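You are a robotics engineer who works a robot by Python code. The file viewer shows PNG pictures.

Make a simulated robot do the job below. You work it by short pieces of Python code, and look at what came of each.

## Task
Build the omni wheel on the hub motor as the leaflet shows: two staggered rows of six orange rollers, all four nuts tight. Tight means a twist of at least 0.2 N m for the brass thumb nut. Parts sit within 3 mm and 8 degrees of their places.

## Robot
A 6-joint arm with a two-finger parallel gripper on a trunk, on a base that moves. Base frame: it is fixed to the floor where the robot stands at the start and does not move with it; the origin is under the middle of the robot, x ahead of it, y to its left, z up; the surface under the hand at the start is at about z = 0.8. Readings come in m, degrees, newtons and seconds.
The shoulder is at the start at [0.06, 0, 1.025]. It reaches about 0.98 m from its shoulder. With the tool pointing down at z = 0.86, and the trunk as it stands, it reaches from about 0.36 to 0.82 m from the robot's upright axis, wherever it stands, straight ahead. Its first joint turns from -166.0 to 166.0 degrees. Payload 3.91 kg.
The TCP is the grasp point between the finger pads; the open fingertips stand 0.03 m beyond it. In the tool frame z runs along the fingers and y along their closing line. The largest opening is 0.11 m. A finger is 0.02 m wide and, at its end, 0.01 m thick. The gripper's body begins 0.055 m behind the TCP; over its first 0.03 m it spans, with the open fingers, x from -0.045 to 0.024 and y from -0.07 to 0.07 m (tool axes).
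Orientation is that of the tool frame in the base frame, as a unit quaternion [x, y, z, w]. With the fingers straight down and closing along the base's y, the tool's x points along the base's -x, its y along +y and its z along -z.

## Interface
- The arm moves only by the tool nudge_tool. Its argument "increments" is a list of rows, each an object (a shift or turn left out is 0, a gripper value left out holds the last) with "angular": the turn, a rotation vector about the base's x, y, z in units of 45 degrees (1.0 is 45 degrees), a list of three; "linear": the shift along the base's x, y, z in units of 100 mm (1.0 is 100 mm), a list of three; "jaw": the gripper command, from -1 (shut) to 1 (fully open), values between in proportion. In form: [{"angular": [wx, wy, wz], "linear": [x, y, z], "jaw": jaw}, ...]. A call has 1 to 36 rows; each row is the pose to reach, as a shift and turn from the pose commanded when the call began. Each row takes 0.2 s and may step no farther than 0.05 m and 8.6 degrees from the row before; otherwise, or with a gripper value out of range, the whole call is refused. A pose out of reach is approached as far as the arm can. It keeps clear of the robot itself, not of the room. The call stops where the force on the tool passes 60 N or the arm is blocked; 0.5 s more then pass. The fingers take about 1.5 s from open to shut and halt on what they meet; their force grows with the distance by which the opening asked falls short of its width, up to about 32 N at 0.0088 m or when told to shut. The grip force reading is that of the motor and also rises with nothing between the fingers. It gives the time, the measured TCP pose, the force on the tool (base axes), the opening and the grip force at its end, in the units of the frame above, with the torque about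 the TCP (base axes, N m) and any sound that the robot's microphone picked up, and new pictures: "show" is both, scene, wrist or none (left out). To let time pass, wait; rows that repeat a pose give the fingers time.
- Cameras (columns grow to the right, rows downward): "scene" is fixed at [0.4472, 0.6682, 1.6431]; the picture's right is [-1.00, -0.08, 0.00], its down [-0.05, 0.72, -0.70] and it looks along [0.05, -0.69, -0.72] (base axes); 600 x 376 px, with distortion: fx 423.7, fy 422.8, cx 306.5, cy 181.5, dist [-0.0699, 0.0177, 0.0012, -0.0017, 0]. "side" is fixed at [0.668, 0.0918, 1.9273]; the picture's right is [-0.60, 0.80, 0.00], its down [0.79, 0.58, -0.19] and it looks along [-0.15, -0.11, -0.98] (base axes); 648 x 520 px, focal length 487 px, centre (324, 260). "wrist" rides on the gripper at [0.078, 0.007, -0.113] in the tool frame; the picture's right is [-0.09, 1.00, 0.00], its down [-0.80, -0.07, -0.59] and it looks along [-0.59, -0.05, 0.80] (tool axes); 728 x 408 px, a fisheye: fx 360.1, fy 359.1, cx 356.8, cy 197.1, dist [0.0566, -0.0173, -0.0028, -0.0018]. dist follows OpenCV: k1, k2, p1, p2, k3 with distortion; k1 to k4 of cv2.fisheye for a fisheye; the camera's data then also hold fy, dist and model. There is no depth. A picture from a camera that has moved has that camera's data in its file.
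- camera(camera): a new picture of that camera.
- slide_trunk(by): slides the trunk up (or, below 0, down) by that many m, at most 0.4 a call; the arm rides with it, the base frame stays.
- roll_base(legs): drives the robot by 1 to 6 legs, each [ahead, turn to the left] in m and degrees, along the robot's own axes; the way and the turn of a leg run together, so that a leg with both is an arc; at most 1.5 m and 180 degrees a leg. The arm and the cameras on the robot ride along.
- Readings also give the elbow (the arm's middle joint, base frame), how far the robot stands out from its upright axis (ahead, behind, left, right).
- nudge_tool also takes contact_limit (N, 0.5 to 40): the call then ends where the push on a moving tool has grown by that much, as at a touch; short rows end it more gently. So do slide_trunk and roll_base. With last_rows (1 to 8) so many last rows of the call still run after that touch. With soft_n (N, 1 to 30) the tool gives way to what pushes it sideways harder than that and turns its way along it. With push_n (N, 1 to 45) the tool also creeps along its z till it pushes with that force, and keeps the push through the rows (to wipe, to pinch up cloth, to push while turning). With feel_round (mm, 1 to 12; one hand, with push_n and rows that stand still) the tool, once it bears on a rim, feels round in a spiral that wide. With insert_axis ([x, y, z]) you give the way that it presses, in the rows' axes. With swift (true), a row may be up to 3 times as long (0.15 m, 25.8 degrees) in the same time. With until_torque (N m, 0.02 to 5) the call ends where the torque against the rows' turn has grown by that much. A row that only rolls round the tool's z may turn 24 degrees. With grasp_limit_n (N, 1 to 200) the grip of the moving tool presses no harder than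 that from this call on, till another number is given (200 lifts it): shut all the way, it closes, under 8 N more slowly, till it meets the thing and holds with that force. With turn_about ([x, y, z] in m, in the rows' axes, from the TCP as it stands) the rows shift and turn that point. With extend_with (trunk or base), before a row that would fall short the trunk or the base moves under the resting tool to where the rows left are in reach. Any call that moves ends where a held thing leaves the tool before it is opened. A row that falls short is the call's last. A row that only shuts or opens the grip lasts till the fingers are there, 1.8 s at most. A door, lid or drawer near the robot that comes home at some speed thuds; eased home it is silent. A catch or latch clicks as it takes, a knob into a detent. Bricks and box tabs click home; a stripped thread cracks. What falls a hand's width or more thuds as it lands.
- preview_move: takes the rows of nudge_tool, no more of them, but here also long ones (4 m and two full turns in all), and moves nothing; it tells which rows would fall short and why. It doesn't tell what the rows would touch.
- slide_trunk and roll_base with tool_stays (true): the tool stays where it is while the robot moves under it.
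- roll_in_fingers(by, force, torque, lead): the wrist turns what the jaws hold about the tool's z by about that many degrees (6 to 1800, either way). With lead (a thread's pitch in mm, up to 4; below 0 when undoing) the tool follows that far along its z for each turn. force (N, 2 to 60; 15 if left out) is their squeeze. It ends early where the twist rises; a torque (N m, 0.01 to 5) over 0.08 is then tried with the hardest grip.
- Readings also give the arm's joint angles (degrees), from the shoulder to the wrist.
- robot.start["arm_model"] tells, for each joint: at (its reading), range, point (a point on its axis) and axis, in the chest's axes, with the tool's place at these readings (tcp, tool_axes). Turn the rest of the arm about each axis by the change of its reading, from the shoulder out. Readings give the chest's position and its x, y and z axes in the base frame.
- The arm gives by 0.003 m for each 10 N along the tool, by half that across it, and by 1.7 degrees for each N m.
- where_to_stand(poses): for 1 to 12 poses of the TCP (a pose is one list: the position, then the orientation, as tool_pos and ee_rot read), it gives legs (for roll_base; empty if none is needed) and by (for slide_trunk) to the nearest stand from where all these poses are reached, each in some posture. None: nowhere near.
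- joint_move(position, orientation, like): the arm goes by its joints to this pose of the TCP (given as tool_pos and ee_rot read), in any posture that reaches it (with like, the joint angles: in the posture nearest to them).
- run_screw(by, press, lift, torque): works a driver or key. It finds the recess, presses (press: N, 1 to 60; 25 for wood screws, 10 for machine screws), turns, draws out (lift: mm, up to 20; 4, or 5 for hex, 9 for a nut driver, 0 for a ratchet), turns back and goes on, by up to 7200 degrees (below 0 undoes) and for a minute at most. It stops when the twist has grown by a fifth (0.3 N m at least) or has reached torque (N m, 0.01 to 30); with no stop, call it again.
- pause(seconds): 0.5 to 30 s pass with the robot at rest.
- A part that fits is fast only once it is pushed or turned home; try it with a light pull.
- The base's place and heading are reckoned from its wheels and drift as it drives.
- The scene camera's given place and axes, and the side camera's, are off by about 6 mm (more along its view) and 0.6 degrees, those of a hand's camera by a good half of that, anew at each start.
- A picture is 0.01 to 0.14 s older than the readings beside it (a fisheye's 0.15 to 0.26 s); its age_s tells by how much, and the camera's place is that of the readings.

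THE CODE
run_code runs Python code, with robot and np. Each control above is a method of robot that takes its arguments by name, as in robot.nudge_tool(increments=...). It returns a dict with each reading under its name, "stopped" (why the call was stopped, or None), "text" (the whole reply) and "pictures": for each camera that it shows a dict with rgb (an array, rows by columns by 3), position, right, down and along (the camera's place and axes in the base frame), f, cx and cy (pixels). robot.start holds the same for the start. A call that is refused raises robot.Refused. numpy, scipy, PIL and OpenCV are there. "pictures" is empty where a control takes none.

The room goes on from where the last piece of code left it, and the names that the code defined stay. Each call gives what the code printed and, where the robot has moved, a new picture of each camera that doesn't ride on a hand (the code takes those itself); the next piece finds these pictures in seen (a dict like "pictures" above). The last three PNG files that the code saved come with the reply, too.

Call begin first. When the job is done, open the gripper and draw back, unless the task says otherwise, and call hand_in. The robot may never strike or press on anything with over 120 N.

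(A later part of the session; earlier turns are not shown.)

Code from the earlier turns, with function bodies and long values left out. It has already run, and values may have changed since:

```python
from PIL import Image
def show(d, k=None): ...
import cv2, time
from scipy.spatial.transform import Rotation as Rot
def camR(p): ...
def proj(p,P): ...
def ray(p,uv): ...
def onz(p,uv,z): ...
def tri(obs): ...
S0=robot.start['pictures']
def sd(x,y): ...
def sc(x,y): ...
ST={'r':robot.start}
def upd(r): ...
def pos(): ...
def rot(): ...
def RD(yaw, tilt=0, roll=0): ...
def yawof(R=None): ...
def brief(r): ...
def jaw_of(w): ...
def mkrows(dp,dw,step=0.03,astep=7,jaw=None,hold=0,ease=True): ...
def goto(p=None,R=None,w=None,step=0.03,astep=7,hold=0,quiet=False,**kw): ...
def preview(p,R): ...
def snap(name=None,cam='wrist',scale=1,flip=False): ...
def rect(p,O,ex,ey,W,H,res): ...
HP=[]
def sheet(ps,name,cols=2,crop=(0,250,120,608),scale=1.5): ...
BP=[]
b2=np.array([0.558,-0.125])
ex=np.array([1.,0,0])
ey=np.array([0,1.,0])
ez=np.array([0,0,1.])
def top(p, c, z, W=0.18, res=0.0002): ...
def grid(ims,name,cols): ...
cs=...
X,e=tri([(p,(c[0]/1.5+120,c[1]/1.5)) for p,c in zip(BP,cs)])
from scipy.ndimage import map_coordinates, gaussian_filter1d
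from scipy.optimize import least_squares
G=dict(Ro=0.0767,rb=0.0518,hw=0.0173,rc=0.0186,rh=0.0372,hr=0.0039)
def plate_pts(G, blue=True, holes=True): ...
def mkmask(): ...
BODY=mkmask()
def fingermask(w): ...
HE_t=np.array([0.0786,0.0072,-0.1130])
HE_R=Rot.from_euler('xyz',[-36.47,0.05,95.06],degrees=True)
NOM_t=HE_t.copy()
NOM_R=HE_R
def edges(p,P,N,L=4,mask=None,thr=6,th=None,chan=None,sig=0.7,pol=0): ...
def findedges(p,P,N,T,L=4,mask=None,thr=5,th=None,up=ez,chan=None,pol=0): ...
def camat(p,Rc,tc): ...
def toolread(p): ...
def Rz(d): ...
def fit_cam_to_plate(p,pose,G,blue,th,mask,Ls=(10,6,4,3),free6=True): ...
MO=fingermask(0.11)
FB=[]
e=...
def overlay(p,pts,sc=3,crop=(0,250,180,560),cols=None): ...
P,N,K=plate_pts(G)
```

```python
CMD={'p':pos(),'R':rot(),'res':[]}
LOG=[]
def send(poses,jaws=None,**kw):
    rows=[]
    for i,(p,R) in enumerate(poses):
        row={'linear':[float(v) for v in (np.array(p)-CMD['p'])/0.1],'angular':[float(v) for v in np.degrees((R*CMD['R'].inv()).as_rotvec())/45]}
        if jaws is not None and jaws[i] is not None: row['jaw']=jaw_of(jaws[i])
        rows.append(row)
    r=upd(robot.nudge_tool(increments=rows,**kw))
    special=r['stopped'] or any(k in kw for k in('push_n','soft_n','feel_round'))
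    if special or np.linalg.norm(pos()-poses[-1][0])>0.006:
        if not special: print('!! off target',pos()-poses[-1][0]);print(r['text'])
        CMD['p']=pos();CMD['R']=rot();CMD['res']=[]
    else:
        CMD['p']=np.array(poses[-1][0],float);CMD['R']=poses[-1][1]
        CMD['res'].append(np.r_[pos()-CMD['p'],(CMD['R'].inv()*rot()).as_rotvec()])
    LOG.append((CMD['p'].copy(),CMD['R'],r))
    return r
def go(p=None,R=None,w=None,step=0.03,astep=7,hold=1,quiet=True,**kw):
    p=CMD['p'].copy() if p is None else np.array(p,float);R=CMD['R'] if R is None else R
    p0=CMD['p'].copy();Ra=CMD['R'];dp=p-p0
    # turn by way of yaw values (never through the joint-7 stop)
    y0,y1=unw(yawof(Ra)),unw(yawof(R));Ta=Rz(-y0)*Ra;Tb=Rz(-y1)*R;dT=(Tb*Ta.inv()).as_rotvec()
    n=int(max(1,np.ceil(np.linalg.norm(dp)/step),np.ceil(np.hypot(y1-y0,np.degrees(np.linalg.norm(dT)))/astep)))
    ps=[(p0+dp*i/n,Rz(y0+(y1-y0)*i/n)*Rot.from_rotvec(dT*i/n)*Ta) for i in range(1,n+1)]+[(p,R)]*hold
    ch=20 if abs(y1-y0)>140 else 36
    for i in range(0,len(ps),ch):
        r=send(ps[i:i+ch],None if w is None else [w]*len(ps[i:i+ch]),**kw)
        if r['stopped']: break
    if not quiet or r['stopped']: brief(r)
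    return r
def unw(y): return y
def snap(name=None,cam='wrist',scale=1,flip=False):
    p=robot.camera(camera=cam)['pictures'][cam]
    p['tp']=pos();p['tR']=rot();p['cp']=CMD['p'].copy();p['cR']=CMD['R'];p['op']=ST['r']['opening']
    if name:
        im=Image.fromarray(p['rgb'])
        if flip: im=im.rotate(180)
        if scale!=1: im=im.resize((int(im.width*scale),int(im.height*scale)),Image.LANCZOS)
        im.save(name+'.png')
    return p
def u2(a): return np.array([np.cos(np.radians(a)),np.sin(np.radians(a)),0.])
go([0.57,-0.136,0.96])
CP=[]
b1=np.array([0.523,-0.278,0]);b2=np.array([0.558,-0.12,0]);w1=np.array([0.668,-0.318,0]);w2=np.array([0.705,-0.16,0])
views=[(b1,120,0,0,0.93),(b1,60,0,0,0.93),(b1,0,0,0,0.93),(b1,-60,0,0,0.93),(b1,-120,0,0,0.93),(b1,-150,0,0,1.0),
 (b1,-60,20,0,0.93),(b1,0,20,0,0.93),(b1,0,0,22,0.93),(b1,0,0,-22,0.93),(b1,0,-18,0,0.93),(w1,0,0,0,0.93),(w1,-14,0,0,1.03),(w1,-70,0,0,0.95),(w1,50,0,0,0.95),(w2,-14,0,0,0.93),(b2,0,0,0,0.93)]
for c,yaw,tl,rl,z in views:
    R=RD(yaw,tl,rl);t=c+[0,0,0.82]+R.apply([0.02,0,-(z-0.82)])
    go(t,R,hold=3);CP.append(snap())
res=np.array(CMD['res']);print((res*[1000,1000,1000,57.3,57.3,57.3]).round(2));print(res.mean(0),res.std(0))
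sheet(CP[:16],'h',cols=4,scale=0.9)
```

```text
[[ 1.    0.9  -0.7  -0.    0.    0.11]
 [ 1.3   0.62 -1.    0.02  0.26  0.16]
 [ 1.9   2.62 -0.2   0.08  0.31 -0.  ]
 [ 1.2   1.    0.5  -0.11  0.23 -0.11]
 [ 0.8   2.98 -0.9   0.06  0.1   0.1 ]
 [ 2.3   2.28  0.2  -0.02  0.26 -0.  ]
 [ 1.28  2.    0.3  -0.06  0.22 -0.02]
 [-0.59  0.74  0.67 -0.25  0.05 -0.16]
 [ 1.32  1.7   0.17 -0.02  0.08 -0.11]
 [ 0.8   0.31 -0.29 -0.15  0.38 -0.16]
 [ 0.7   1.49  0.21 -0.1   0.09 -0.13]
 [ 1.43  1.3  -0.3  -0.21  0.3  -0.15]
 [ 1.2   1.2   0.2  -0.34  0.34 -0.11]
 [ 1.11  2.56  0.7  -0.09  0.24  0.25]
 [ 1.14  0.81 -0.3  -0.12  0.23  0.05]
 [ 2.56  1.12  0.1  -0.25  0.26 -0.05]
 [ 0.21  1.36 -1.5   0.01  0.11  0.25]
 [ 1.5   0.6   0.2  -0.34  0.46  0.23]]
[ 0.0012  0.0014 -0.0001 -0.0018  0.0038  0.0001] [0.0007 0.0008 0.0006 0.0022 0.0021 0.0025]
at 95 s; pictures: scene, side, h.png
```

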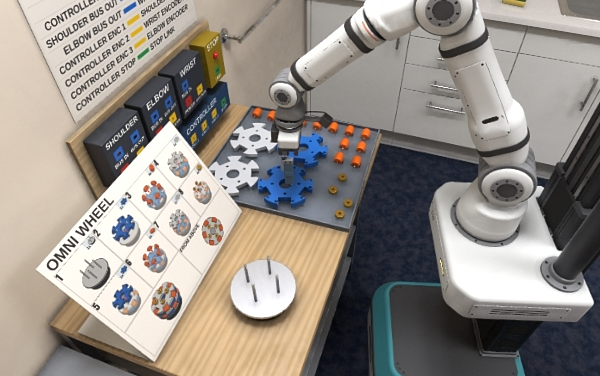

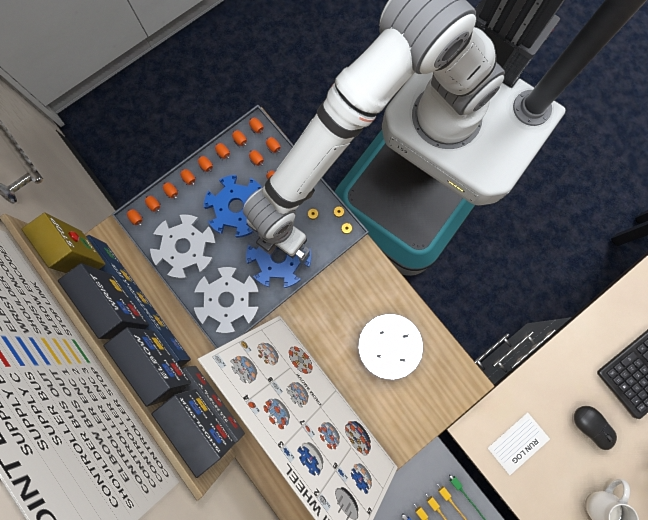

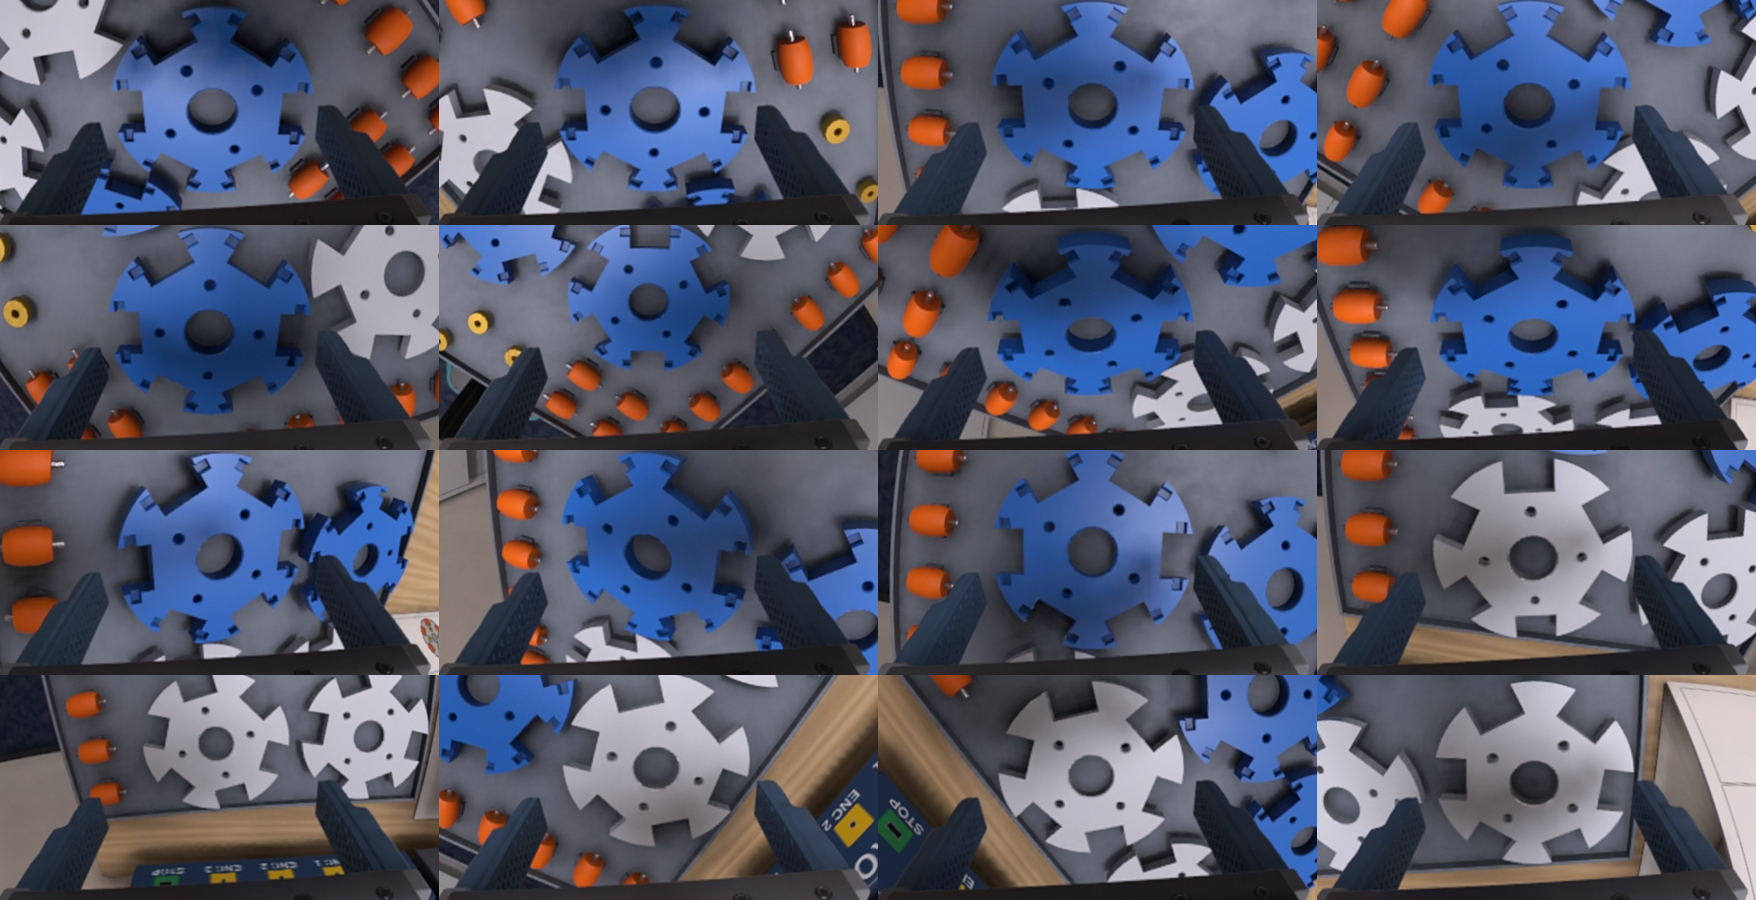

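```python
res=np.array(CMD['res']);off_p=res[:,:3].mean(0);off_R=Rot.from_rotvec(res[:,3:].mean(0))
CMD['p']=CMD['p']+off_p;CMD['R']=CMD['R']*off_R;CMD['res']=[]
for p in CP: p['cp']=p['cp']+off_p;p['cR']=p['cR']*off_R
# initial plate yaws from side picture holes
def yaw_from(c,h):
    a=onz(S0['side'],[sd(*c),sd(*h)],0.82);d=a[1]-a[0];return np.degrees(np.arctan2(d[1],d[0]))
PL={'b1':[0.523,-0.278,yaw_from((544,461),(526,404))],'b2':[0.558,-0.120,92.8],'w1':[0.668,-0.318,yaw_from((331,622),(372,575))],'w2':[0.705,-0.16,yaw_from((504,837),(570,837))]}
print(PL)
def coarse(p,c,z,blue,mask,yaws=None,rng=0.008):
    # brute force over x,y,yaw on a rectified gradient picture
    res=0.0005;W=0.19
    im=top(p,c,z,W,res).astype(np.float32);mk=top(dict(p,rgb=mask*255),c,z,W,res)>250
    gx=cv2.Sobel(cv2.GaussianBlur(im,(0,0),1.5),cv2.CV_32F,1,0);gy=-cv2.Sobel(cv2.GaussianBlur(im,(0,0),1.5),cv2.CV_32F,0,1)
    mk=cv2.erode(mk.astype(np.uint8),np.ones((7,7)))[...,None];gx*=mk;gy*=mk
    P,N,K=plate_pts(G,blue);best=(-1,)
    d=np.arange(-rng,rng+1e-9,0.001);DX,DY=[a.ravel() for a in np.meshgrid(d,d)]
    for yw in (np.arange(0,180,1.) if yaws is None else yaws):
        Q=Rz(yw).apply(P);M=Rz(yw).apply(N)
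        ix=np.clip(np.round((Q[None,:,0]+DX[:,None]+W/2)/res).astype(int),0,im.shape[1]-1);iy=np.clip(np.round((W/2-Q[None,:,1]-DY[:,None])/res).astype(int),0,im.shape[0]-1)
        s=np.sqrt(np.linalg.norm(gx[iy,ix]*M[None,:,0,None]+gy[iy,ix]*M[None,:,1,None],axis=2)).sum(1)
        k=s.argmax()
        if s[k]>best[0]: best=(s[k],c[0]+DX[k],c[1]+DY[k],yw)
    return list(best[1:])
PL['b1']=coarse(CP[2],PL['b1'],0.822,True,MO);PL['w1']=coarse(CP[11],PL['w1'],0.817,False,MO);PL['w2']=coarse(CP[15],PL['w2'],0.817,False,MO)
print(PL)
names=['b1','b2','w1','w2'];ZZ={'b':0.822,'w':0.817};TH={'b':0.014,'w':0.009}
ALL=CP+BP
main=['b1']*11+['w1']*4+['w2','b2']+['b2']*8
TP=[]  # tool pose estimates
for p,nm in zip(ALL,main):
    if 'cp' not in p:
        Rt,t1,t2=toolread(p);p['cp']=(t1+t2)/2;p['cR']=Rt;p['sig']=0.6
    else: p['sig']=0.4
    q=camat(p,p['cR']*HE_R,p['cp']+p['cR'].apply(HE_t))
    pose0=(Rz(PL[nm][2]),np.array([*PL[nm][:2],ZZ[nm[0]]]))
    pose,ob,e=fit_cam_to_plate(q,pose0,G,nm[0]=='b',TH[nm[0]],MO,Ls=(10,10,6,4,3));print(nm,pose[1],pose[0].as_euler('xyz',degrees=True),ob[2].sum(),round(e,2))
    p['ob']={nm:ob}
```

```text
{'b1': [0.523, -0.278, np.float64(-124.79633003469255)], 'b2': [0.558, -0.12, 92.8], 'w1': [0.668, -0.318, np.float64(178.00064635215068)], 'w2': [0.705, -0.16, np.float64(126.55017133112918)]}
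{'b1': [np.float64(0.524), np.float64(-0.276), np.float64(144.0)], 'b2': [0.558, -0.12, 92.8], 'w1': [np.float64(0.672), np.float64(-0.315), np.float64(178.0)], 'w2': [np.float64(0.71), np.float64(-0.158), np.float64(126.0)]}
b1 [ 0.5247 -0.2727  0.8215] [  0.0924  -0.1322 143.9281] 208 0.24
b1 [ 0.5248 -0.2746  0.8214] [ -0.3753  -0.1903 143.8479] 207 0.22
b1 [ 0.5236 -0.277   0.8208] [ -0.2861   0.3865 143.7099] 205 0.19
b1 [ 0.5216 -0.2766  0.8213] [ -0.1818   0.5532 143.9734] 207 0.26
b1 [ 0.5205 -0.2745  0.8209] [ -0.0388   0.1008 143.7717] 208 0.28
b1 [ 0.5216 -0.2727  0.8183] [  0.1552  -0.1448 143.6722] 191 0.18
b1 [ 0.5239 -0.2798  0.8215] [ -0.1781  -0.0534 143.4519] 234 0.36
b1 [ 0.5279 -0.2761  0.8219] [ -0.0259  -0.4745 143.7488] 235 0.32
b1 [ 0.5254 -0.2724  0.8205] [  0.0589  -0.0992 143.6279] 230 0.28
b1 [ 0.5239 -0.281   0.8227] [  0.0762   0.1815 143.6427] 220 0.24
b1 [ 0.5204 -0.2768  0.8208] [ -0.0627   0.6567 143.6484] 148 0.25
w1 [ 0.6724 -0.3161  0.8164] [ -0.06     0.3765 177.6375] 215 0.24
w1 [ 0.6725 -0.316   0.8136] [  0.1817   0.1621 177.9603] 167 0.11
w1 [ 0.671  -0.315   0.8149] [  0.1757  -0.0816 177.751 ] 217 0.22
w1 [ 0.674  -0.3137  0.8163] [  0.1062   0.1706 177.7153] 217 0.19
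w2 [ 0.7095 -0.1579  0.8167] [ -0.0964   0.0607 126.4126] 223 0.22
b2 [ 0.5589 -0.1226  0.8218] [-0.4828  0.0516 93.0411] 217 0.27
b2 [ 0.555  -0.1194  0.8228] [-0.0014  0.4314 92.8841] 217 0.28
b2 [ 0.557  -0.1221  0.8216] [-0.2162  0.277  92.8984] 216 0.31
b2 [ 0.5595 -0.1222  0.8212] [-0.4213 -0.1409 92.7062] 214 0.26
b2 [ 0.5577 -0.123   0.8205] [-0.6308 -0.0201 92.8274] 192 0.18
b2 [ 0.5623 -0.1207  0.8225] [-0.0772 -0.1298 93.1356] 209 0.31
b2 [ 0.5609 -0.1193  0.8196] [-0.247  -0.1413 92.6419] 187 0.18
b2 [ 0.5594 -0.1182  0.8219] [ 0.2144  0.076  92.6719] 220 0.28
b2 [ 0.5573 -0.1191  0.8226] [-0.0388  0.0262 92.8743] 167 0.45
at 95 s; pictures: none, as the robot has not moved
```

```python
from scipy.sparse import lil_matrix
gk=['Ro','rb','hw','rc','rh','hr']
nI=len(ALL)
base=dict(HE_t=HE_t.copy(),HE_R=HE_R,G=dict(G),PL={k:list(v) for k,v in PL.items()},ZZ=dict(ZZ))
def unpack(x):
    ht=base['HE_t']+x[0:3]*1e-3;hR=Rot.from_rotvec(np.radians(x[3:6]))*base['HE_R']
    Gs={c:{k:base['G'][k]+x[6+i]*1e-3+(x[28]*1e-3*sg if c=='w' else 0) for i,(k,sg) in enumerate(zip(gk,[1,1,-1,-1,0,-1]))} for c in 'bw'}
    pl={n:[base['PL'][n][0]+x[12+3*i]*1e-3,base['PL'][n][1]+x[13+3*i]*1e-3,base['PL'][n][2]+x[14+3*i]] for i,n in enumerate(names)}
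    zz={'b':base['ZZ']['b']+x[24]*1e-3,'w':base['ZZ']['w']+x[25]*1e-3}
    return ht,hR,Gs,pl,zz
NG=30
def camx(x,i,ht,hR):
    p=ALL[i];d=x[NG+6*i:NG+6*i+6];Rt=Rot.from_rotvec(np.radians(d[3:]))*p['cR'];t=p['cp']+d[:3]*1e-3
    q=camat(p,Rt*hR,t+Rt.apply(ht));q['cx']=p['cx']+x[26];q['cy']=p['cy']+x[27];return q
def resid(x):
    ht,hR,Gs,pl,zz=unpack(x);out=[];W={}
    PP={c:plate_pts(Gs[c],c=='b')[0] for c in 'bw'}
    for n in names: W[n]=Rz(pl[n][2]).apply(PP[n[0]])+[pl[n][0],pl[n][1],zz[n[0]]]
    for i,p in enumerate(ALL):
        q=camx(x,i,ht,hR)
        for n,(m,nn_,ok) in p['ob'].items():
            e=((proj(q,W[n][ok])-m[ok])*nn_[ok]).sum(1)/0.6
            out.append(np.sign(e)*np.sqrt(0.5*np.log1p(e*e/0.5)))
        d=x[NG+6*i:NG+6*i+6];out.append(np.r_[d[:3]/p['sig'],d[3:]/0.12])
    out.append(np.r_[x[26:28]/0.5,x[29]])
    return np.concatenate(out)
def spars():
    rows=[]
    for i,p in enumerate(ALL): rows+= [i]*(sum(o[2].sum() for o in p['ob'].values())+6)
    S=lil_matrix((len(rows)+3,NG+6*nI),dtype=int);S[:,:NG]=1;rows=np.array(rows)
    for i in range(nI):
        j=np.where(rows==i)[0];S[j[0]:j[-1]+1,NG+6*i:NG+6*i+6]=1
    return S
from scipy.optimize._numdiff import approx_derivative
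def solve(x,it=6):
    S=spars()
    for _ in range(it):
        J=approx_derivative(resid,x,method='2-point',abs_step=1e-4,sparsity=S).toarray();r=resid(x)
        dx=-np.linalg.solve(J.T@J+1e-4*np.eye(len(x)),J.T@r)
        for a in(1,.5,.25,.1,.03):
            if (resid(x+a*dx)**2).sum()<(r**2).sum(): x=x+a*dx;break
    return x,np.sqrt(np.diag(np.linalg.inv(J.T@J+1e-4*np.eye(len(x))))),(resid(x)**2).mean()
x=np.zeros(NG+6*nI);t0=time.time()
x,sg,c=solve(x,12);print(c,time.time()-t0)
for rep in range(2):
    ht,hR,Gs,pl,zz=unpack(x)
    for i,p in enumerate(ALL):
        q=camx(x,i,ht,hR);p['ob']={}
        for n in names:
            P,N,K=plate_pts(Gs[n[0]],n[0]=='b');R=Rz(pl[n][2]);Wp=R.apply(P)+[pl[n][0],pl[n][1],zz[n[0]]]
            ob=findedges(q,Wp,R.apply(N),R.apply(np.cross(ez,N)),2.5,MO,th=TH[n[0]])
            ok=ob[2]&(abs(ob[0][:,0]-357)<260)
            if ok.sum()>30: p['ob'][n]=(ob[0],ob[1],ok)
    x,sg,c=solve(x,6);print(c)
ht,hR,Gs,pl,zz=unpack(x)
print('HE',ht,x[:6],sg[:6]);print(Gs);print(pl,zz,sg[6:30],x[26:29])
print(x[NG:].reshape(-1,6).round(2))
```

```text
0.22542215269205199 8.759068727493286
0.22060673279372534
0.21879765748408084
HE [ 0.077   0.0086 -0.1178] [-1.5639  1.4435 -4.7547  0.1572 -0.0926 -0.4854] [0.174  0.1655 0.5918 0.056  0.0548 0.0656]
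{'b': {'Ro': np.float64(0.07451753804282005), 'rb': np.float64(0.05012365345539868), 'hw': np.float64(0.01707111549216591), 'rc': np.float64(0.01826530745983543), 'rh': np.float64(0.03595518683381084), 'hr': np.float64(0.0038046844592424067)}, 'w': {'Ro': np.float64(0.07461948232242153), 'rb': np.float64(0.05022559773500016), 'hw': np.float64(0.01696917121256443), 'rc': np.float64(0.01816336318023395), 'rh': np.float64(0.03595518683381084), 'hr': np.float64(0.0037027401796409253)}}
{'b1': [np.float64(0.5231182311267335), np.float64(-0.27448735741521385), np.float64(144.28954040084463)], 'b2': [np.float64(0.5581966609449713), np.float64(-0.12059739979506862), np.float64(93.30208656842268)], 'w1': [np.float64(0.6718855470220495), np.float64(-0.3135924014372946), np.float64(178.29731973284723)], 'w2': [np.float64(0.7089365487616176), np.float64(-0.15471828327368187), np.float64(127.30099522628224)]} {'b': np.float64(0.8325894428690709), 'w': np.float64(0.8277792579602858)} [0.0749 0.0512 0.0211 0.0278 0.0423 0.0172 0.1217 0.119  0.0582 0.1569 0.1598 0.0597 0.1746 0.1719 0.0605 0.2059 0.203  0.0636 0.5369 0.542  0.423  0.3384
 0.0149 1.    ] [-0.4368  0.3498  0.1019]
[[-0.32  0.03 -0.12  0.06 -0.1  -0.16]
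 [ 0.41  0.08 -0.15 -0.1  -0.13 -0.11]
 [ 0.41  0.33  0.22  0.01 -0.01  0.1 ]
 [ 0.37  0.26 -0.43 -0.08  0.19 -0.1 ]
 [ 0.1   0.27  0.38  0.05 -0.03  0.01]
 [-0.21 -0.31  0.6   0.01  0.05  0.05]
 [-0.51 -0.13  0.31 -0.18 -0.13  0.26]
 [-0.16 -0.46  0.17 -0.09 -0.27  0.02]
 [-0.93  0.05  0.46  0.16  0.05  0.16]
 [ 0.11 -0.01  0.    0.05 -0.06  0.15]
 [-0.01  0.12  0.44  0.09  0.01  0.08]
 [ 0.57  0.23  0.07  0.03  0.03  0.11]
 [-0.06  0.34 -0.12 -0.    0.03 -0.18]
 [-0.69 -0.03  0.85 -0.02 -0.   -0.04]
 [ 0.16 -0.72 -0.21  0.1   0.01  0.01]
 [-0.09  0.85 -0.05 -0.04  0.01  0.3 ]
 [ 0.43 -0.52 -0.58  0.18  0.15 -0.21]
 [ 0.56 -0.89 -1.26  0.09 -0.09 -0.09]
 [-0.13 -0.4  -0.18  0.03 -0.01 -0.07]
 [-0.09 -0.5   0.28 -0.05  0.09  0.02]
 [ 1.55  0.03 -1.13  0.1   0.01 -0.02]
 [-1.74 -0.07 -0.85  0.07  0.04 -0.3 ]
 [-0.43  0.14 -0.16 -0.06 -0.02  0.04]
 [ 0.2  -0.29 -0.4   0.07 -0.12  0.1 ]
 [ 1.11  1.22 -0.44 -0.01  0.01 -0.09]]
at 95 s; pictures: none, as the robot has not moved
```

```python
HE_t,HE_R=ht.copy(),hR;DC=x[26:28].copy();GB=Gs['b'];GW=Gs['w'];PL=pl;ZZ=zz
def cam(p,d=None):
    Rt,t=p['cR'],p['cp']
    if d is not None: Rt=Rot.from_rotvec(np.radians(d[3:]))*Rt;t=t+d[:3]*1e-3
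    q=camat(p,Rt*HE_R,t+Rt.apply(HE_t));q['cx']=p['cx']+DC[0];q['cy']=p['cy']+DC[1];return q
def camT(p):
    q=camat(p,HE_R,HE_t);q['cx']=p['cx']+DC[0];q['cy']=p['cy']+DC[1];return q
for p in HP:
    Rt,t1,t2=toolread(p);p['cp']=(t1+t2)/2;p['cR']=Rt;p['sig']=0.6
MO=fingermask(0.11)
# manual picks (sheet px) of stud bases and tips, for a first guess
def sh(i,x,y): return ((x-732*(i%2))/1.5+120-0.17,(y-375*(i//2))/1.5-0.17)
obsB={'A':[(0,375,101),(1,1006,201),(5,1100,837)],'B':[(0,277,160),(1,1106,244),(5,1024,884)],'C':[(0,339,243),(1,1161,155),(5,1073,951)],'D':[(0,432,192),(1,1057,104),(5,1147,909)]}
for k,v in obsB.items(): print(k,tri([(cam(HP[i]),sh(i,a,b)) for i,a,b in v]))
obsB={'A':[(0,375,101),(3,1077,611),(5,1100,837)],'B':[(0,277,160),(3,1167,553),(5,1024,884)],'C':[(0,339,243),(3,1100,465),(5,1073,951)],'D':[(0,432,192),(3,1008,532),(5,1147,909)]}
for k,v in obsB.items(): print(k,tri([(cam(HP[i]),sh(i,a,b)) for i,a,b in v]))
obsT={'A':[(0,380,157),(3,1074,699),(5,1105,872)],'B':[(0,254,233),(3,1188,632),(5,1011,929)],'C':[(0,335,327),(3,1102,521),(5,1071,1005)],'D':[(0,452,269),(3,983,605),(5,1159,959)]}
for k,v in obsT.items(): print(k,tri([(cam(HP[i]),sh(i,a,b)) for i,a,b in v]))
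```

```text
A (array([0.5566, 0.204 , 0.8614]), [array([-15. ,  35.2]), array([ 74.1, -16.9]), array([-10.5,  27.1])])
B (array([0.5378, 0.1852, 0.9378]), [array([-1. , 25.3]), array([ 29.6, -28.3]), array([5.7, 9.8])])
C (array([0.5466, 0.1929, 0.939 ]), [array([-21.2, -11.4]), array([-15.2,  57. ]), array([-12.5, -21.7])])
D (array([0.5914, 0.2212, 0.8026]), [array([-27.4, -13.2]), array([12.3, 57.1]), array([-21.5,  -7.8])])
A (array([0.5395, 0.2145, 0.8449]), [array([-0.5, -0.2]), array([0.3, 0. ]), array([0.6, 0.2])])
B (array([0.563 , 0.1694, 0.8444]), [array([-0.3, -0.1]), array([-0.1, -0. ]), array([0.1, 0.1])])
C (array([0.6079, 0.193 , 0.845 ]), [array([-0.2, -0.3]), array([-0.3,  0. ]), array([-0.1,  0.2])])
D (array([0.5844, 0.2381, 0.8439]), [array([-0.2, -0.3]), array([-0.5,  0.1]), array([-0.2,  0.2])])
A (array([0.539 , 0.2144, 0.9098]), [array([-0.1, -1. ]), array([-0.2,  0.1]), array([-0.1,  0.8])])
B (array([0.5627, 0.1698, 0.9099]), [array([-0.6, -1.2]), array([-0.5,  0.1]), array([0.1, 1. ])])
C (array([0.6072, 0.1932, 0.9087]), [array([-0.3, -1.2]), array([-0.3,  0.2]), array([0., 1.])])
D (array([0.5841, 0.2377, 0.9087]), [array([-0.4, -0.5]), array([0. , 0.1]), array([0.3, 0.4])])
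at 95 s; pictures: none, as the robot has not moved
```

```python
RP=[]
rc_=np.array([0.385,-0.29,0])
for c,yaw,tl,z in [(rc_,-14,0,0.91),(rc_,-104,0,0.91),(rc_,76,0,0.91),(np.array([0.41,-0.11,0]),76,0,0.91),(np.array([0.41,-0.11,0]),-14,0,0.91)]:
    R=RD(yaw,tl);t=c+[0,0,0.83]+R.apply([0.02,0,-(z-0.83)])
    go(t,R,hold=3);RP.append(snap())
sheet(RP,'h',cols=2,scale=1.7,crop=(0,240,110,620))
```

```text
at 113 s; pictures: scene, side, h.png
```

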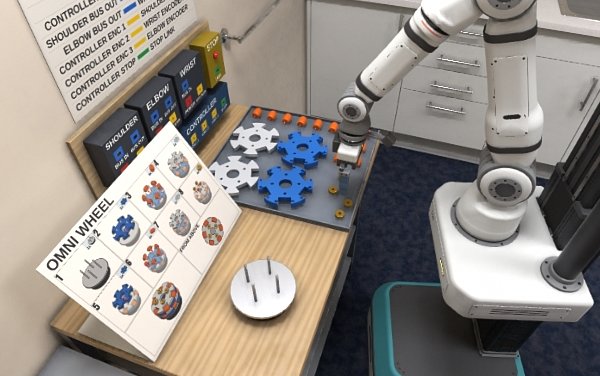

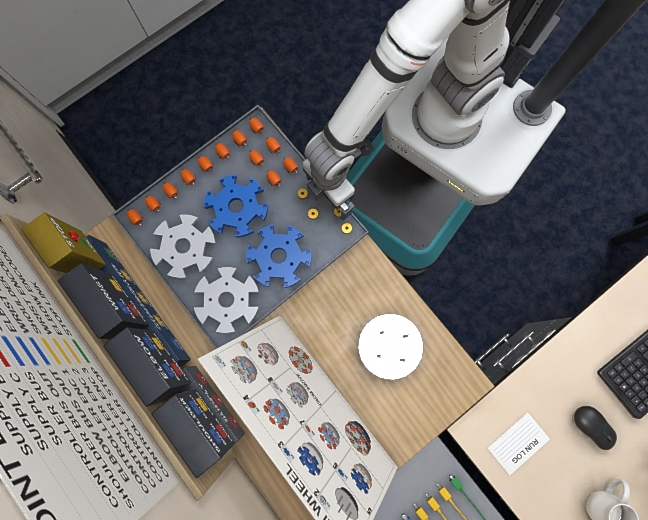

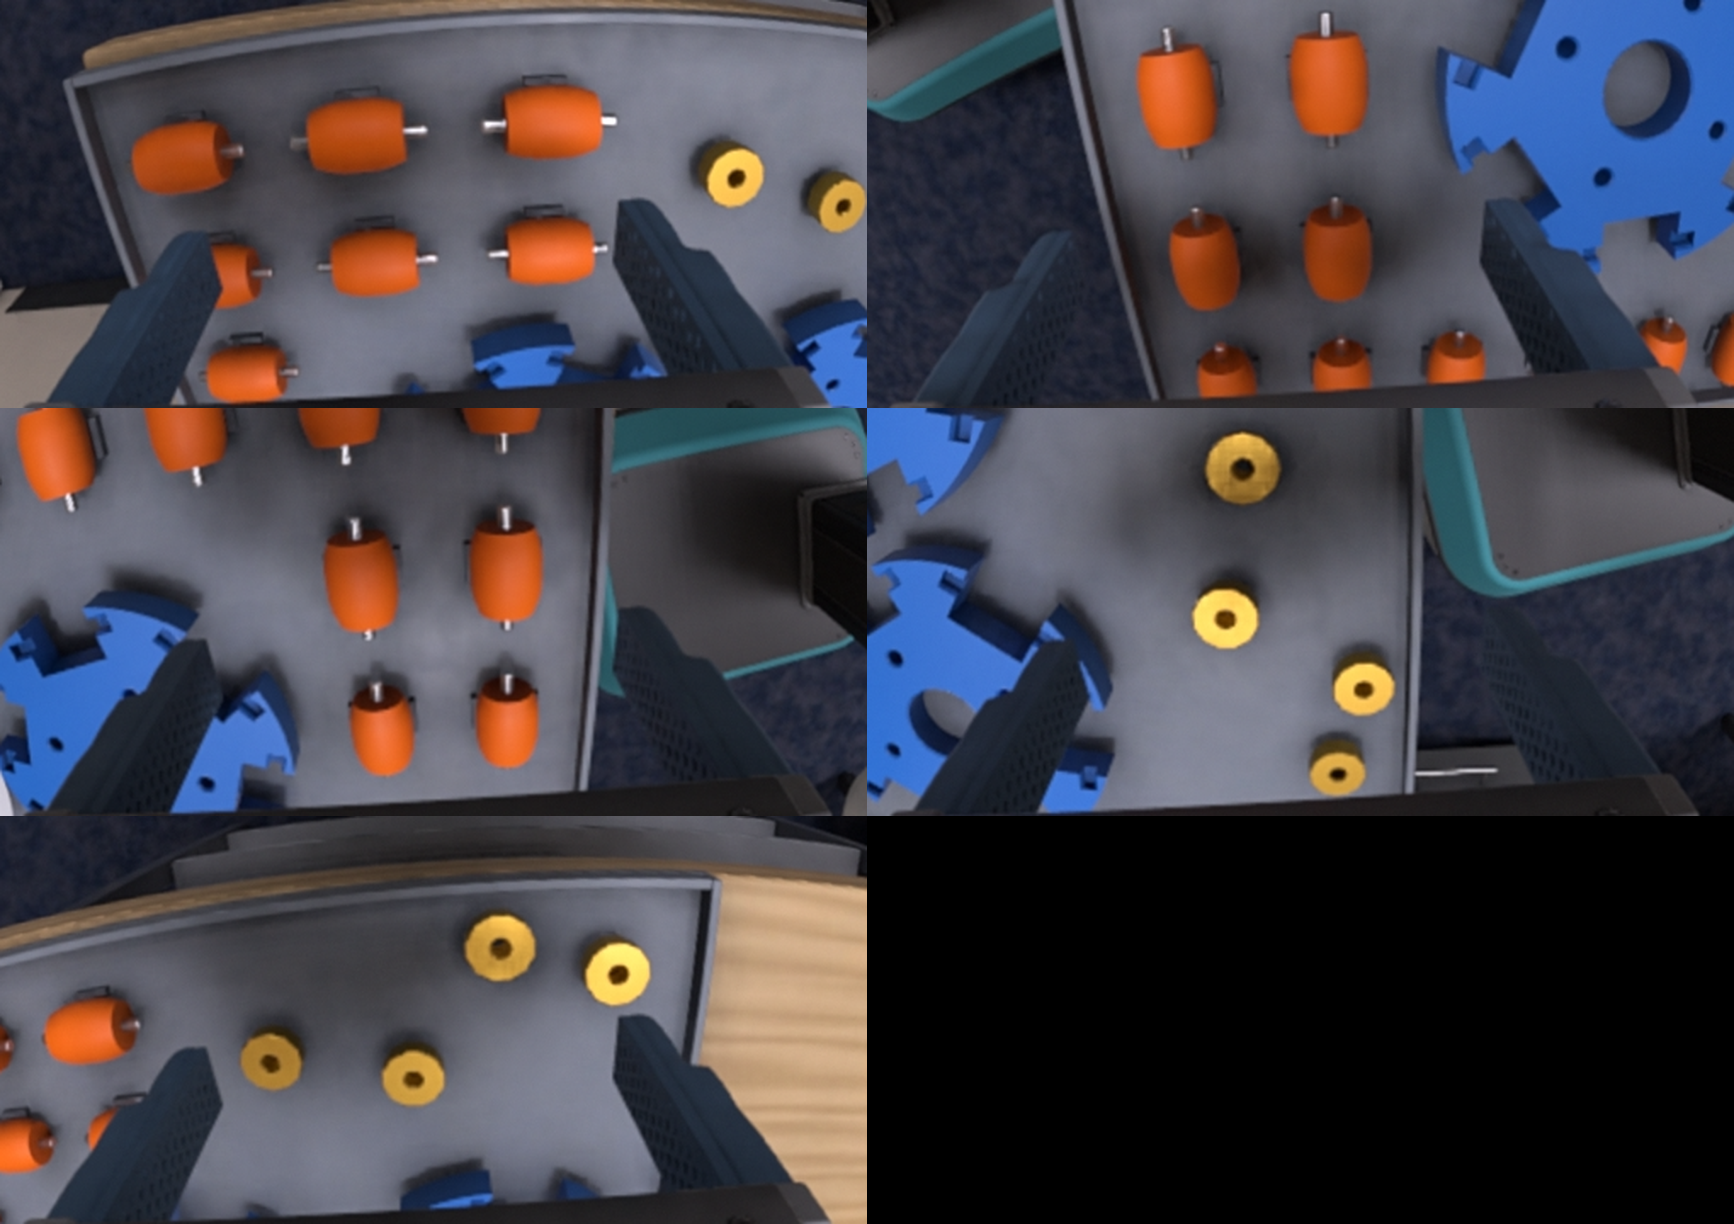

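```python
def sh2(i,x,y): return ((x-867*(i%2))/1.7+110-0.2,(y-408*(i//2))/1.7-0.2)
# axle tips of roller at the near row, nearest the nuts
print(tri([(cam(RP[0]),sh2(0,616,121)),(cam(RP[1]),sh2(1,1167,31)),(cam(RP[2]),sh2(2,506,766-408+408))][:2]))
print(tri([(cam(RP[0]),sh2(0,484,126)),(cam(RP[2]),sh2(2,507,677))]))
print(tri([(cam(RP[0]),sh2(0,607,249)),(cam(RP[1]),sh2(1,1327,15))]))
print(tri([(cam(RP[0]),sh2(0,490,254)),(cam(RP[2]),sh2(2,377,686))]))
for a,b in [((1243,468),(270,1063)),((1225,619),(413,1079)),((1364,689),(500,948)),((1338,774),(618,974))]:
    print('nut',tri([(cam(RP[3]),sh2(3,*a)),(cam(RP[4]),sh2(4,*b))]))
# plate thickness from visible walls
for nm,idx in(('b1',[6,7,8,9]),('w1',[6,7,11,13,14]),('w2',[12,15,16])):
    Gx=GB if nm[0]=='b' else GW;P,N,K=plate_pts(Gx,nm[0]=='b');R=Rz(PL[nm][2]);out=[]
    for i in idx:
        q=camx(x,i,ht,hR);Wp=R.apply(P)+[*PL[nm][:2],ZZ[nm[0]]];th=TH[nm[0]]
        m,n_,ok=findedges(q,Wp-ez*th,R.apply(N),R.apply(np.cross(ez,N)),3,MO)
        wv=((proj(q,Wp-ez*th)-proj(q,Wp))*n_).sum(1);ok&=(wv>6)&(K<3)
        out+=list((((m-proj(q,Wp))*n_).sum(1)/wv*th)[ok])
    print(nm,len(out),np.percentile(out,[25,50,75]) if out else None)
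grid([top(cam(RP[i]),[0.385,-0.27],0.83,0.14,0.0002) for i in(0,1,2)]+[top(cam(RP[4]),[0.40,-0.11],0.828,0.14,0.0002)],'t',2)
```

```text
(array([ 0.3705, -0.2125,  0.8224]), [array([-0.6,  0.5]), array([-0.7, -0.6])])
(array([ 0.3593, -0.2574,  0.8218]), [array([-0.1, -0.1]), array([-0.1,  0.1])])
(array([ 0.4208, -0.2248,  0.8223]), [array([-0.6,  0.6]), array([-0.7, -0.7])])
(array([ 0.4092, -0.269 ,  0.821 ]), [array([-0.2, -0.3]), array([-0.2,  0.3])])
nut (array([ 0.4046, -0.1688,  0.82  ]), [array([ 0.2, -0.2]), array([0.2, 0.2])])
nut (array([ 0.4302, -0.1184,  0.8197]), [array([ 0.6, -0.6]), array([0.5, 0.6])])
nut (array([ 0.3891, -0.0724,  0.82  ]), [array([ 0.4, -0.4]), array([0.4, 0.5])])
nut (array([ 0.411 , -0.0331,  0.8195]), [array([ 0.3, -0.4]), array([0.4, 0.5])])
b1 127 [0.0157 0.0159 0.0161]
w1 61 [0.0106 0.0108 0.011 ]
w2 8 [0.0068 0.0082 0.0094]
at 113 s; pictures: t.png
```

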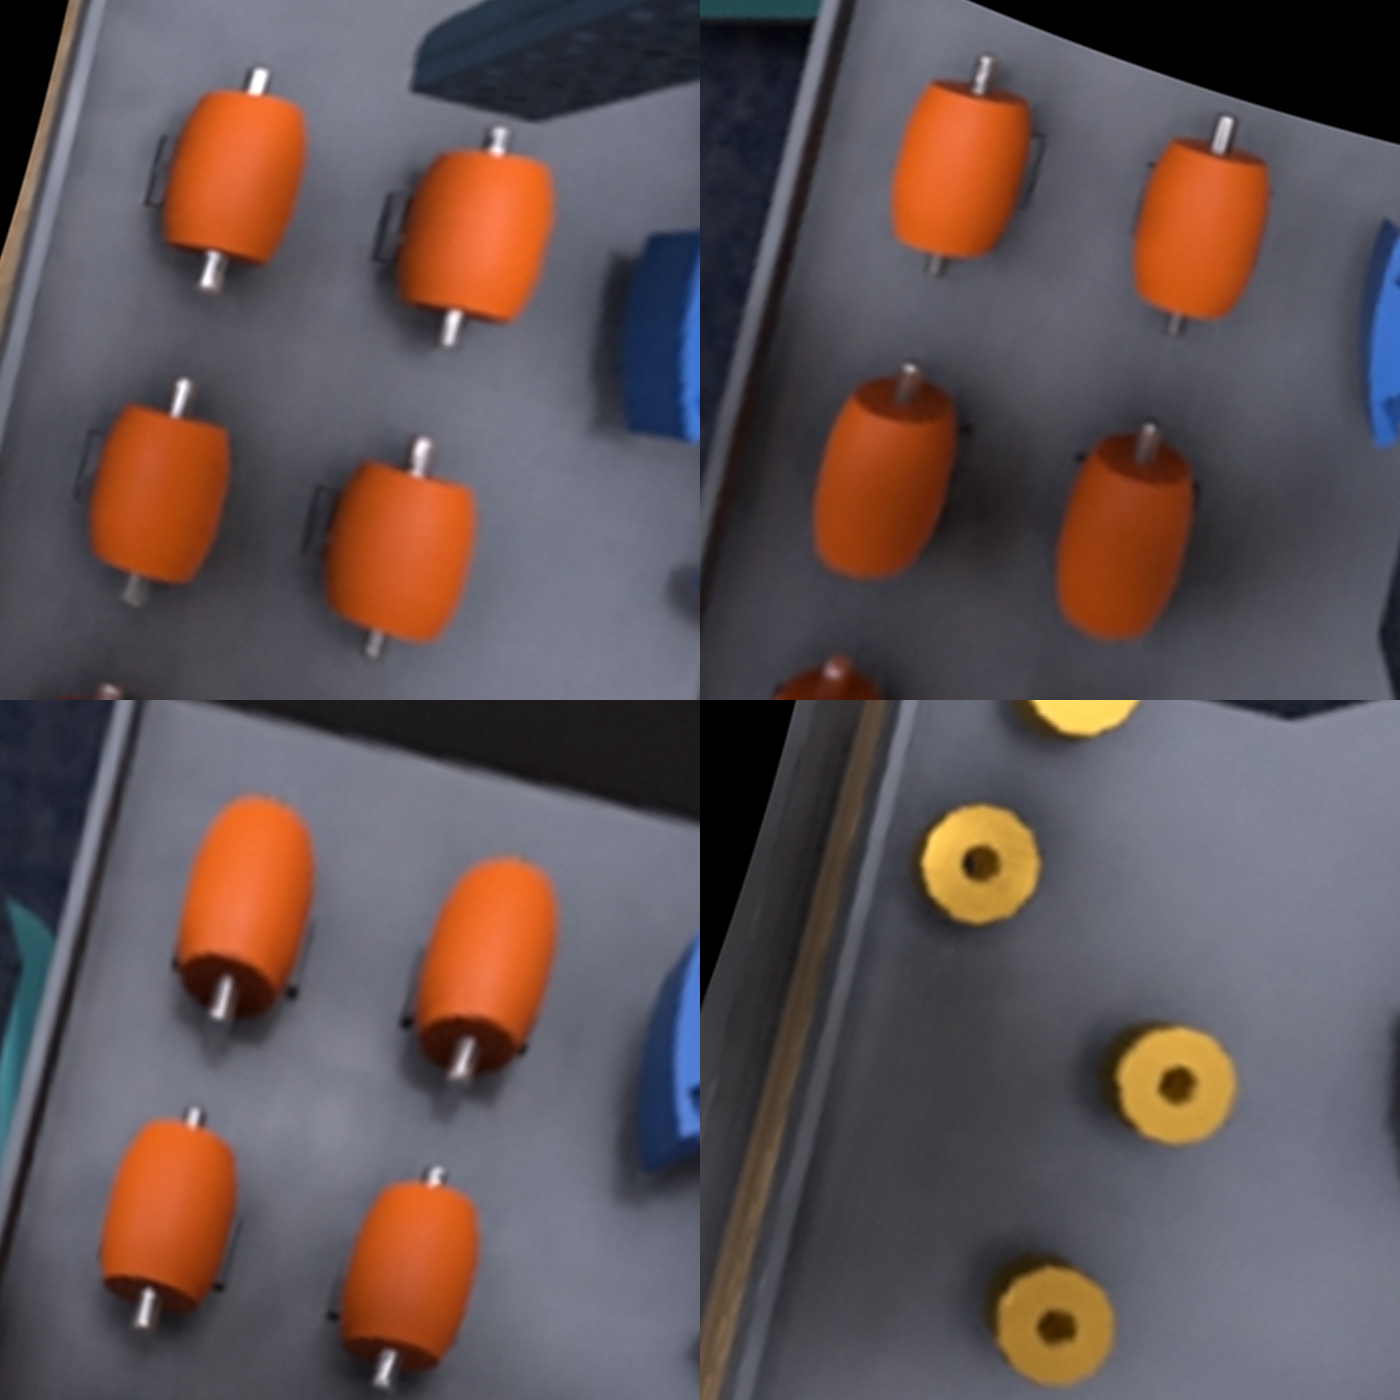

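```python
go([0.465,-0.055,0.90],RD(-14),w=0.0,hold=8,quiet=False)
pc=snap('w',scale=2)
go([0.465,-0.055,0.86],hold=2,quiet=False)
r=go([0.465,-0.055,0.83],step=0.001,hold=0,contact_limit=3)
print(r['text'])
r=upd(robot.pause(seconds=0.5));brief(r);print(r.get('mean force'),list(r.keys()))
pt=snap('w2',scale=2)
print(toolread(pt)[1:])
```

```text
t 115.0 pos [0.4645, -0.0559, 0.8992] yaw -14.14 F [1.1, -0.2, 0.1] M [0.02, -0.03, 0.0] op 0.0 g 23.8 stop: None {}
t 115.9 pos [0.4648, -0.0551, 0.8597] yaw -14.02 F [0.4, 0.4, 0.3] M [-0.02, 0.0, -0.03] op 0.0 g 23.9 stop: None {}
t 122.1 pos [0.4641, -0.0562, 0.8359] yaw -14.02 F [0.2, 0.0, 1.5] M [0.02, 0.01, -0.02] op 0.0 g 23.6 stop: stopped in row 28: the force on the tool changed by as much as was asked; the commanded pose now lies on the row's line, as far along as the tool got {}
time: 122.1
tool_pos: [0.4641, -0.0562, 0.8359]
ee_rot: [0.122, 0.992, 0.0, 0.001]
ft_force: [0.2, 0.0, 1.5]
moment: [0.02, 0.01, -0.02]
opening: 0.0
grasp_force: 23.6
joint angles: [7.8, 27.7, 0.0, 127.5, -0.1, 24.7, 6.4]
elbow: [0.2773, -0.0281, 1.3602]
joints allow a turn about the tool's z of: [160.0, -180.0]
trunk travel left (down, up): [-0.45, 0.16]
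robot x, y, heading: [0.0002, 0.0004, -0.0]
stands out: [0.516, 0.26, 0.263, 0.263]
chest position: [-0.0003, 0.0, 1.0261]
chest axes: [[1.0, 0.0, -0.0001], [0.0, 1.0, 0.0], [0.0001, 0.0, 1.0]]
stopped in row 28: the force on the tool changed by as much as was asked; the commanded pose now lies on the row's line, as far along as the tool got
t 122.6 pos [0.4641, -0.0562, 0.8359] yaw -14.02 F [0.4, -0.3, 1.2] M [0.0, -0.01, 0.01] op 0.0 g 23.6 stop: None {}
[0.31, -0.34, 0.61] ['stopped', 'text', 'time', 'tool_pos', 'ee_rot', 'ft_force', 'mean force', 'moment', 'opening', 'grasp_force', 'joint angles', 'elbow', 'trunk travel left (down, up)', 'robot x, y, heading', 'stands out', 'chest position', 'chest axes', 'pictures']
(array([ 0.4643, -0.0546,  0.8366]), array([ 0.4641, -0.0562,  0.8359]))
at 123 s; pictures: scene, side, w.png, w2.png
```

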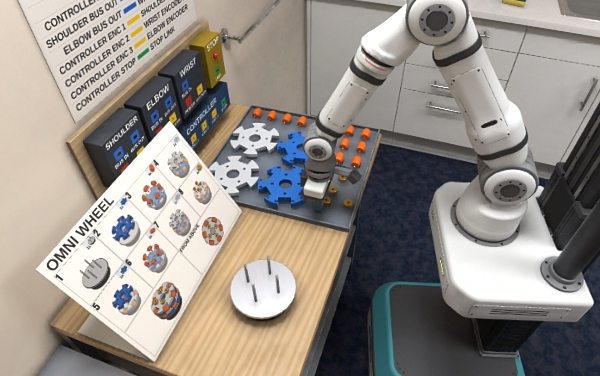

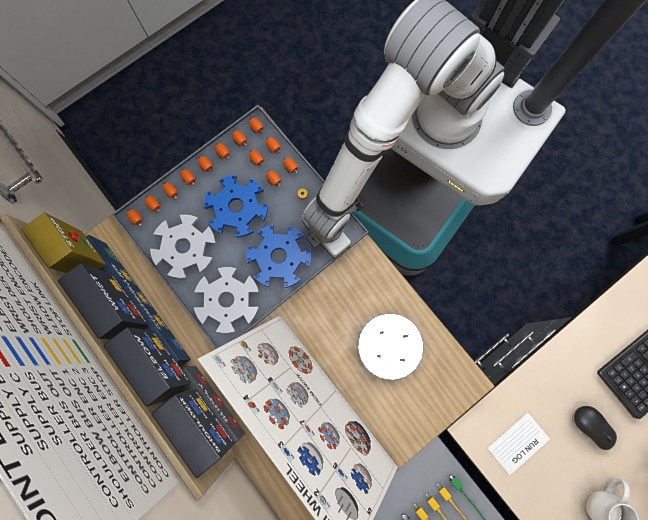

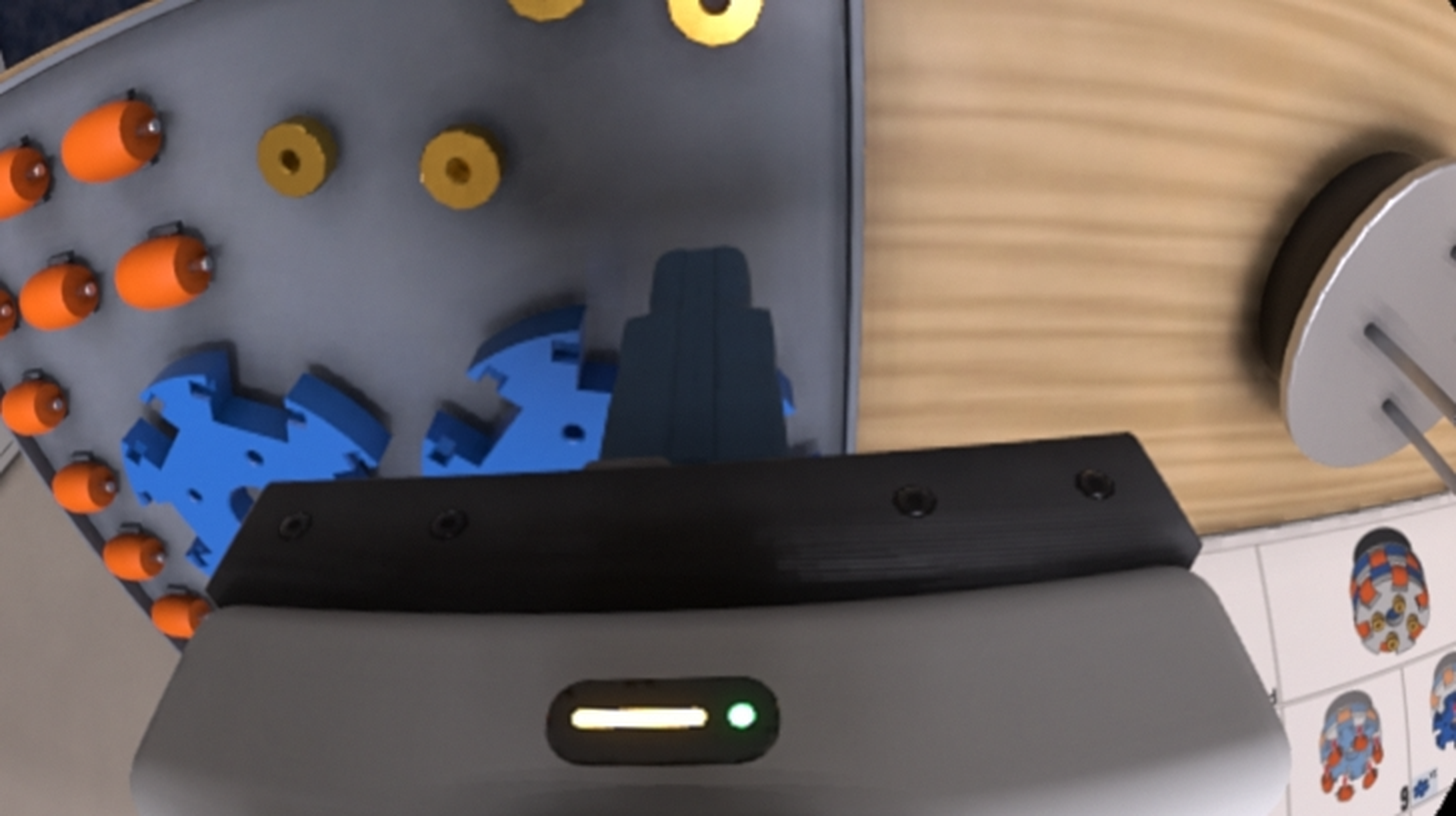

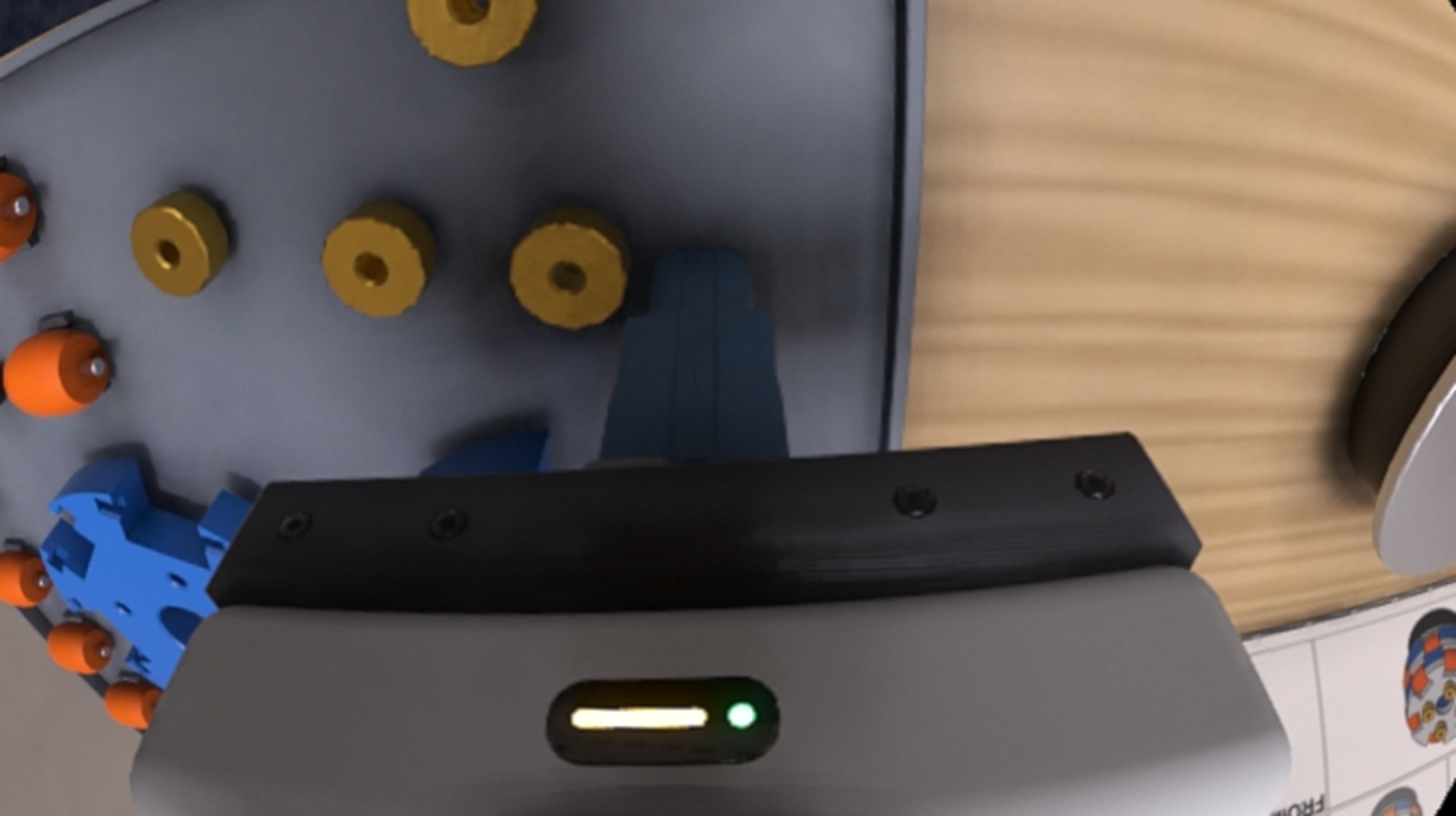

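```python
def resync(n=0):
    # after a stop the commanded pose is only known by the readings
    p=snap();Rt,t1,t2=toolread(p);CMD['p']=(t1+t2)/2;CMD['res']=[]
CMD['p']=np.array([0.465,-0.055,0.8362]);CMD['R']=RD(-14)
go([0.465,-0.055,0.89],hold=2,quiet=False)
c=np.array([*PL['b2'][:2],0])+u2(93.3+45)*0.022
go(c+[0,0,0.89],RD(3.3),hold=2,quiet=False)
go(c+[0,0,0.872],hold=2,quiet=False)
r=go(c+[0,0,0.845],step=0.001,hold=0,contact_limit=2.5)
pt=snap('w2',scale=2)
print(toolread(pt)[1:])
```

```text
t 123.6 pos [0.4659, -0.0558, 0.89] yaw -14.02 F [-0.2, -0.5, -0.2] M [0.01, 0.02, 0.03] op 0.0 g 23.7 stop: None {}
t 124.9 pos [0.5409, -0.1068, 0.8914] yaw 2.98 F [-0.2, -0.2, -0.3] M [0.03, 0.0, -0.03] op 0.0 g 23.9 stop: None {}
t 125.5 pos [0.5401, -0.1065, 0.8725] yaw 2.98 F [0.3, 0.1, -0.1] M [0.02, -0.03, 0.0] op 0.0 g 23.8 stop: None {}
t 128.9 pos [0.5416, -0.1062, 0.8617] yaw 2.98 F [-0.7, 0.2, 0.0] M [-0.05, 0.04, 0.0] op 0.0 g 24.3 stop: stopped in row 14: the force on the tool changed by as much as was asked; the commanded pose now lies on the row's line, as far along as the tool got {}
(array([ 0.5409, -0.1053,  0.8629]), array([ 0.5416, -0.1062,  0.8617]))
at 129 s; pictures: scene, side, w2.png
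```

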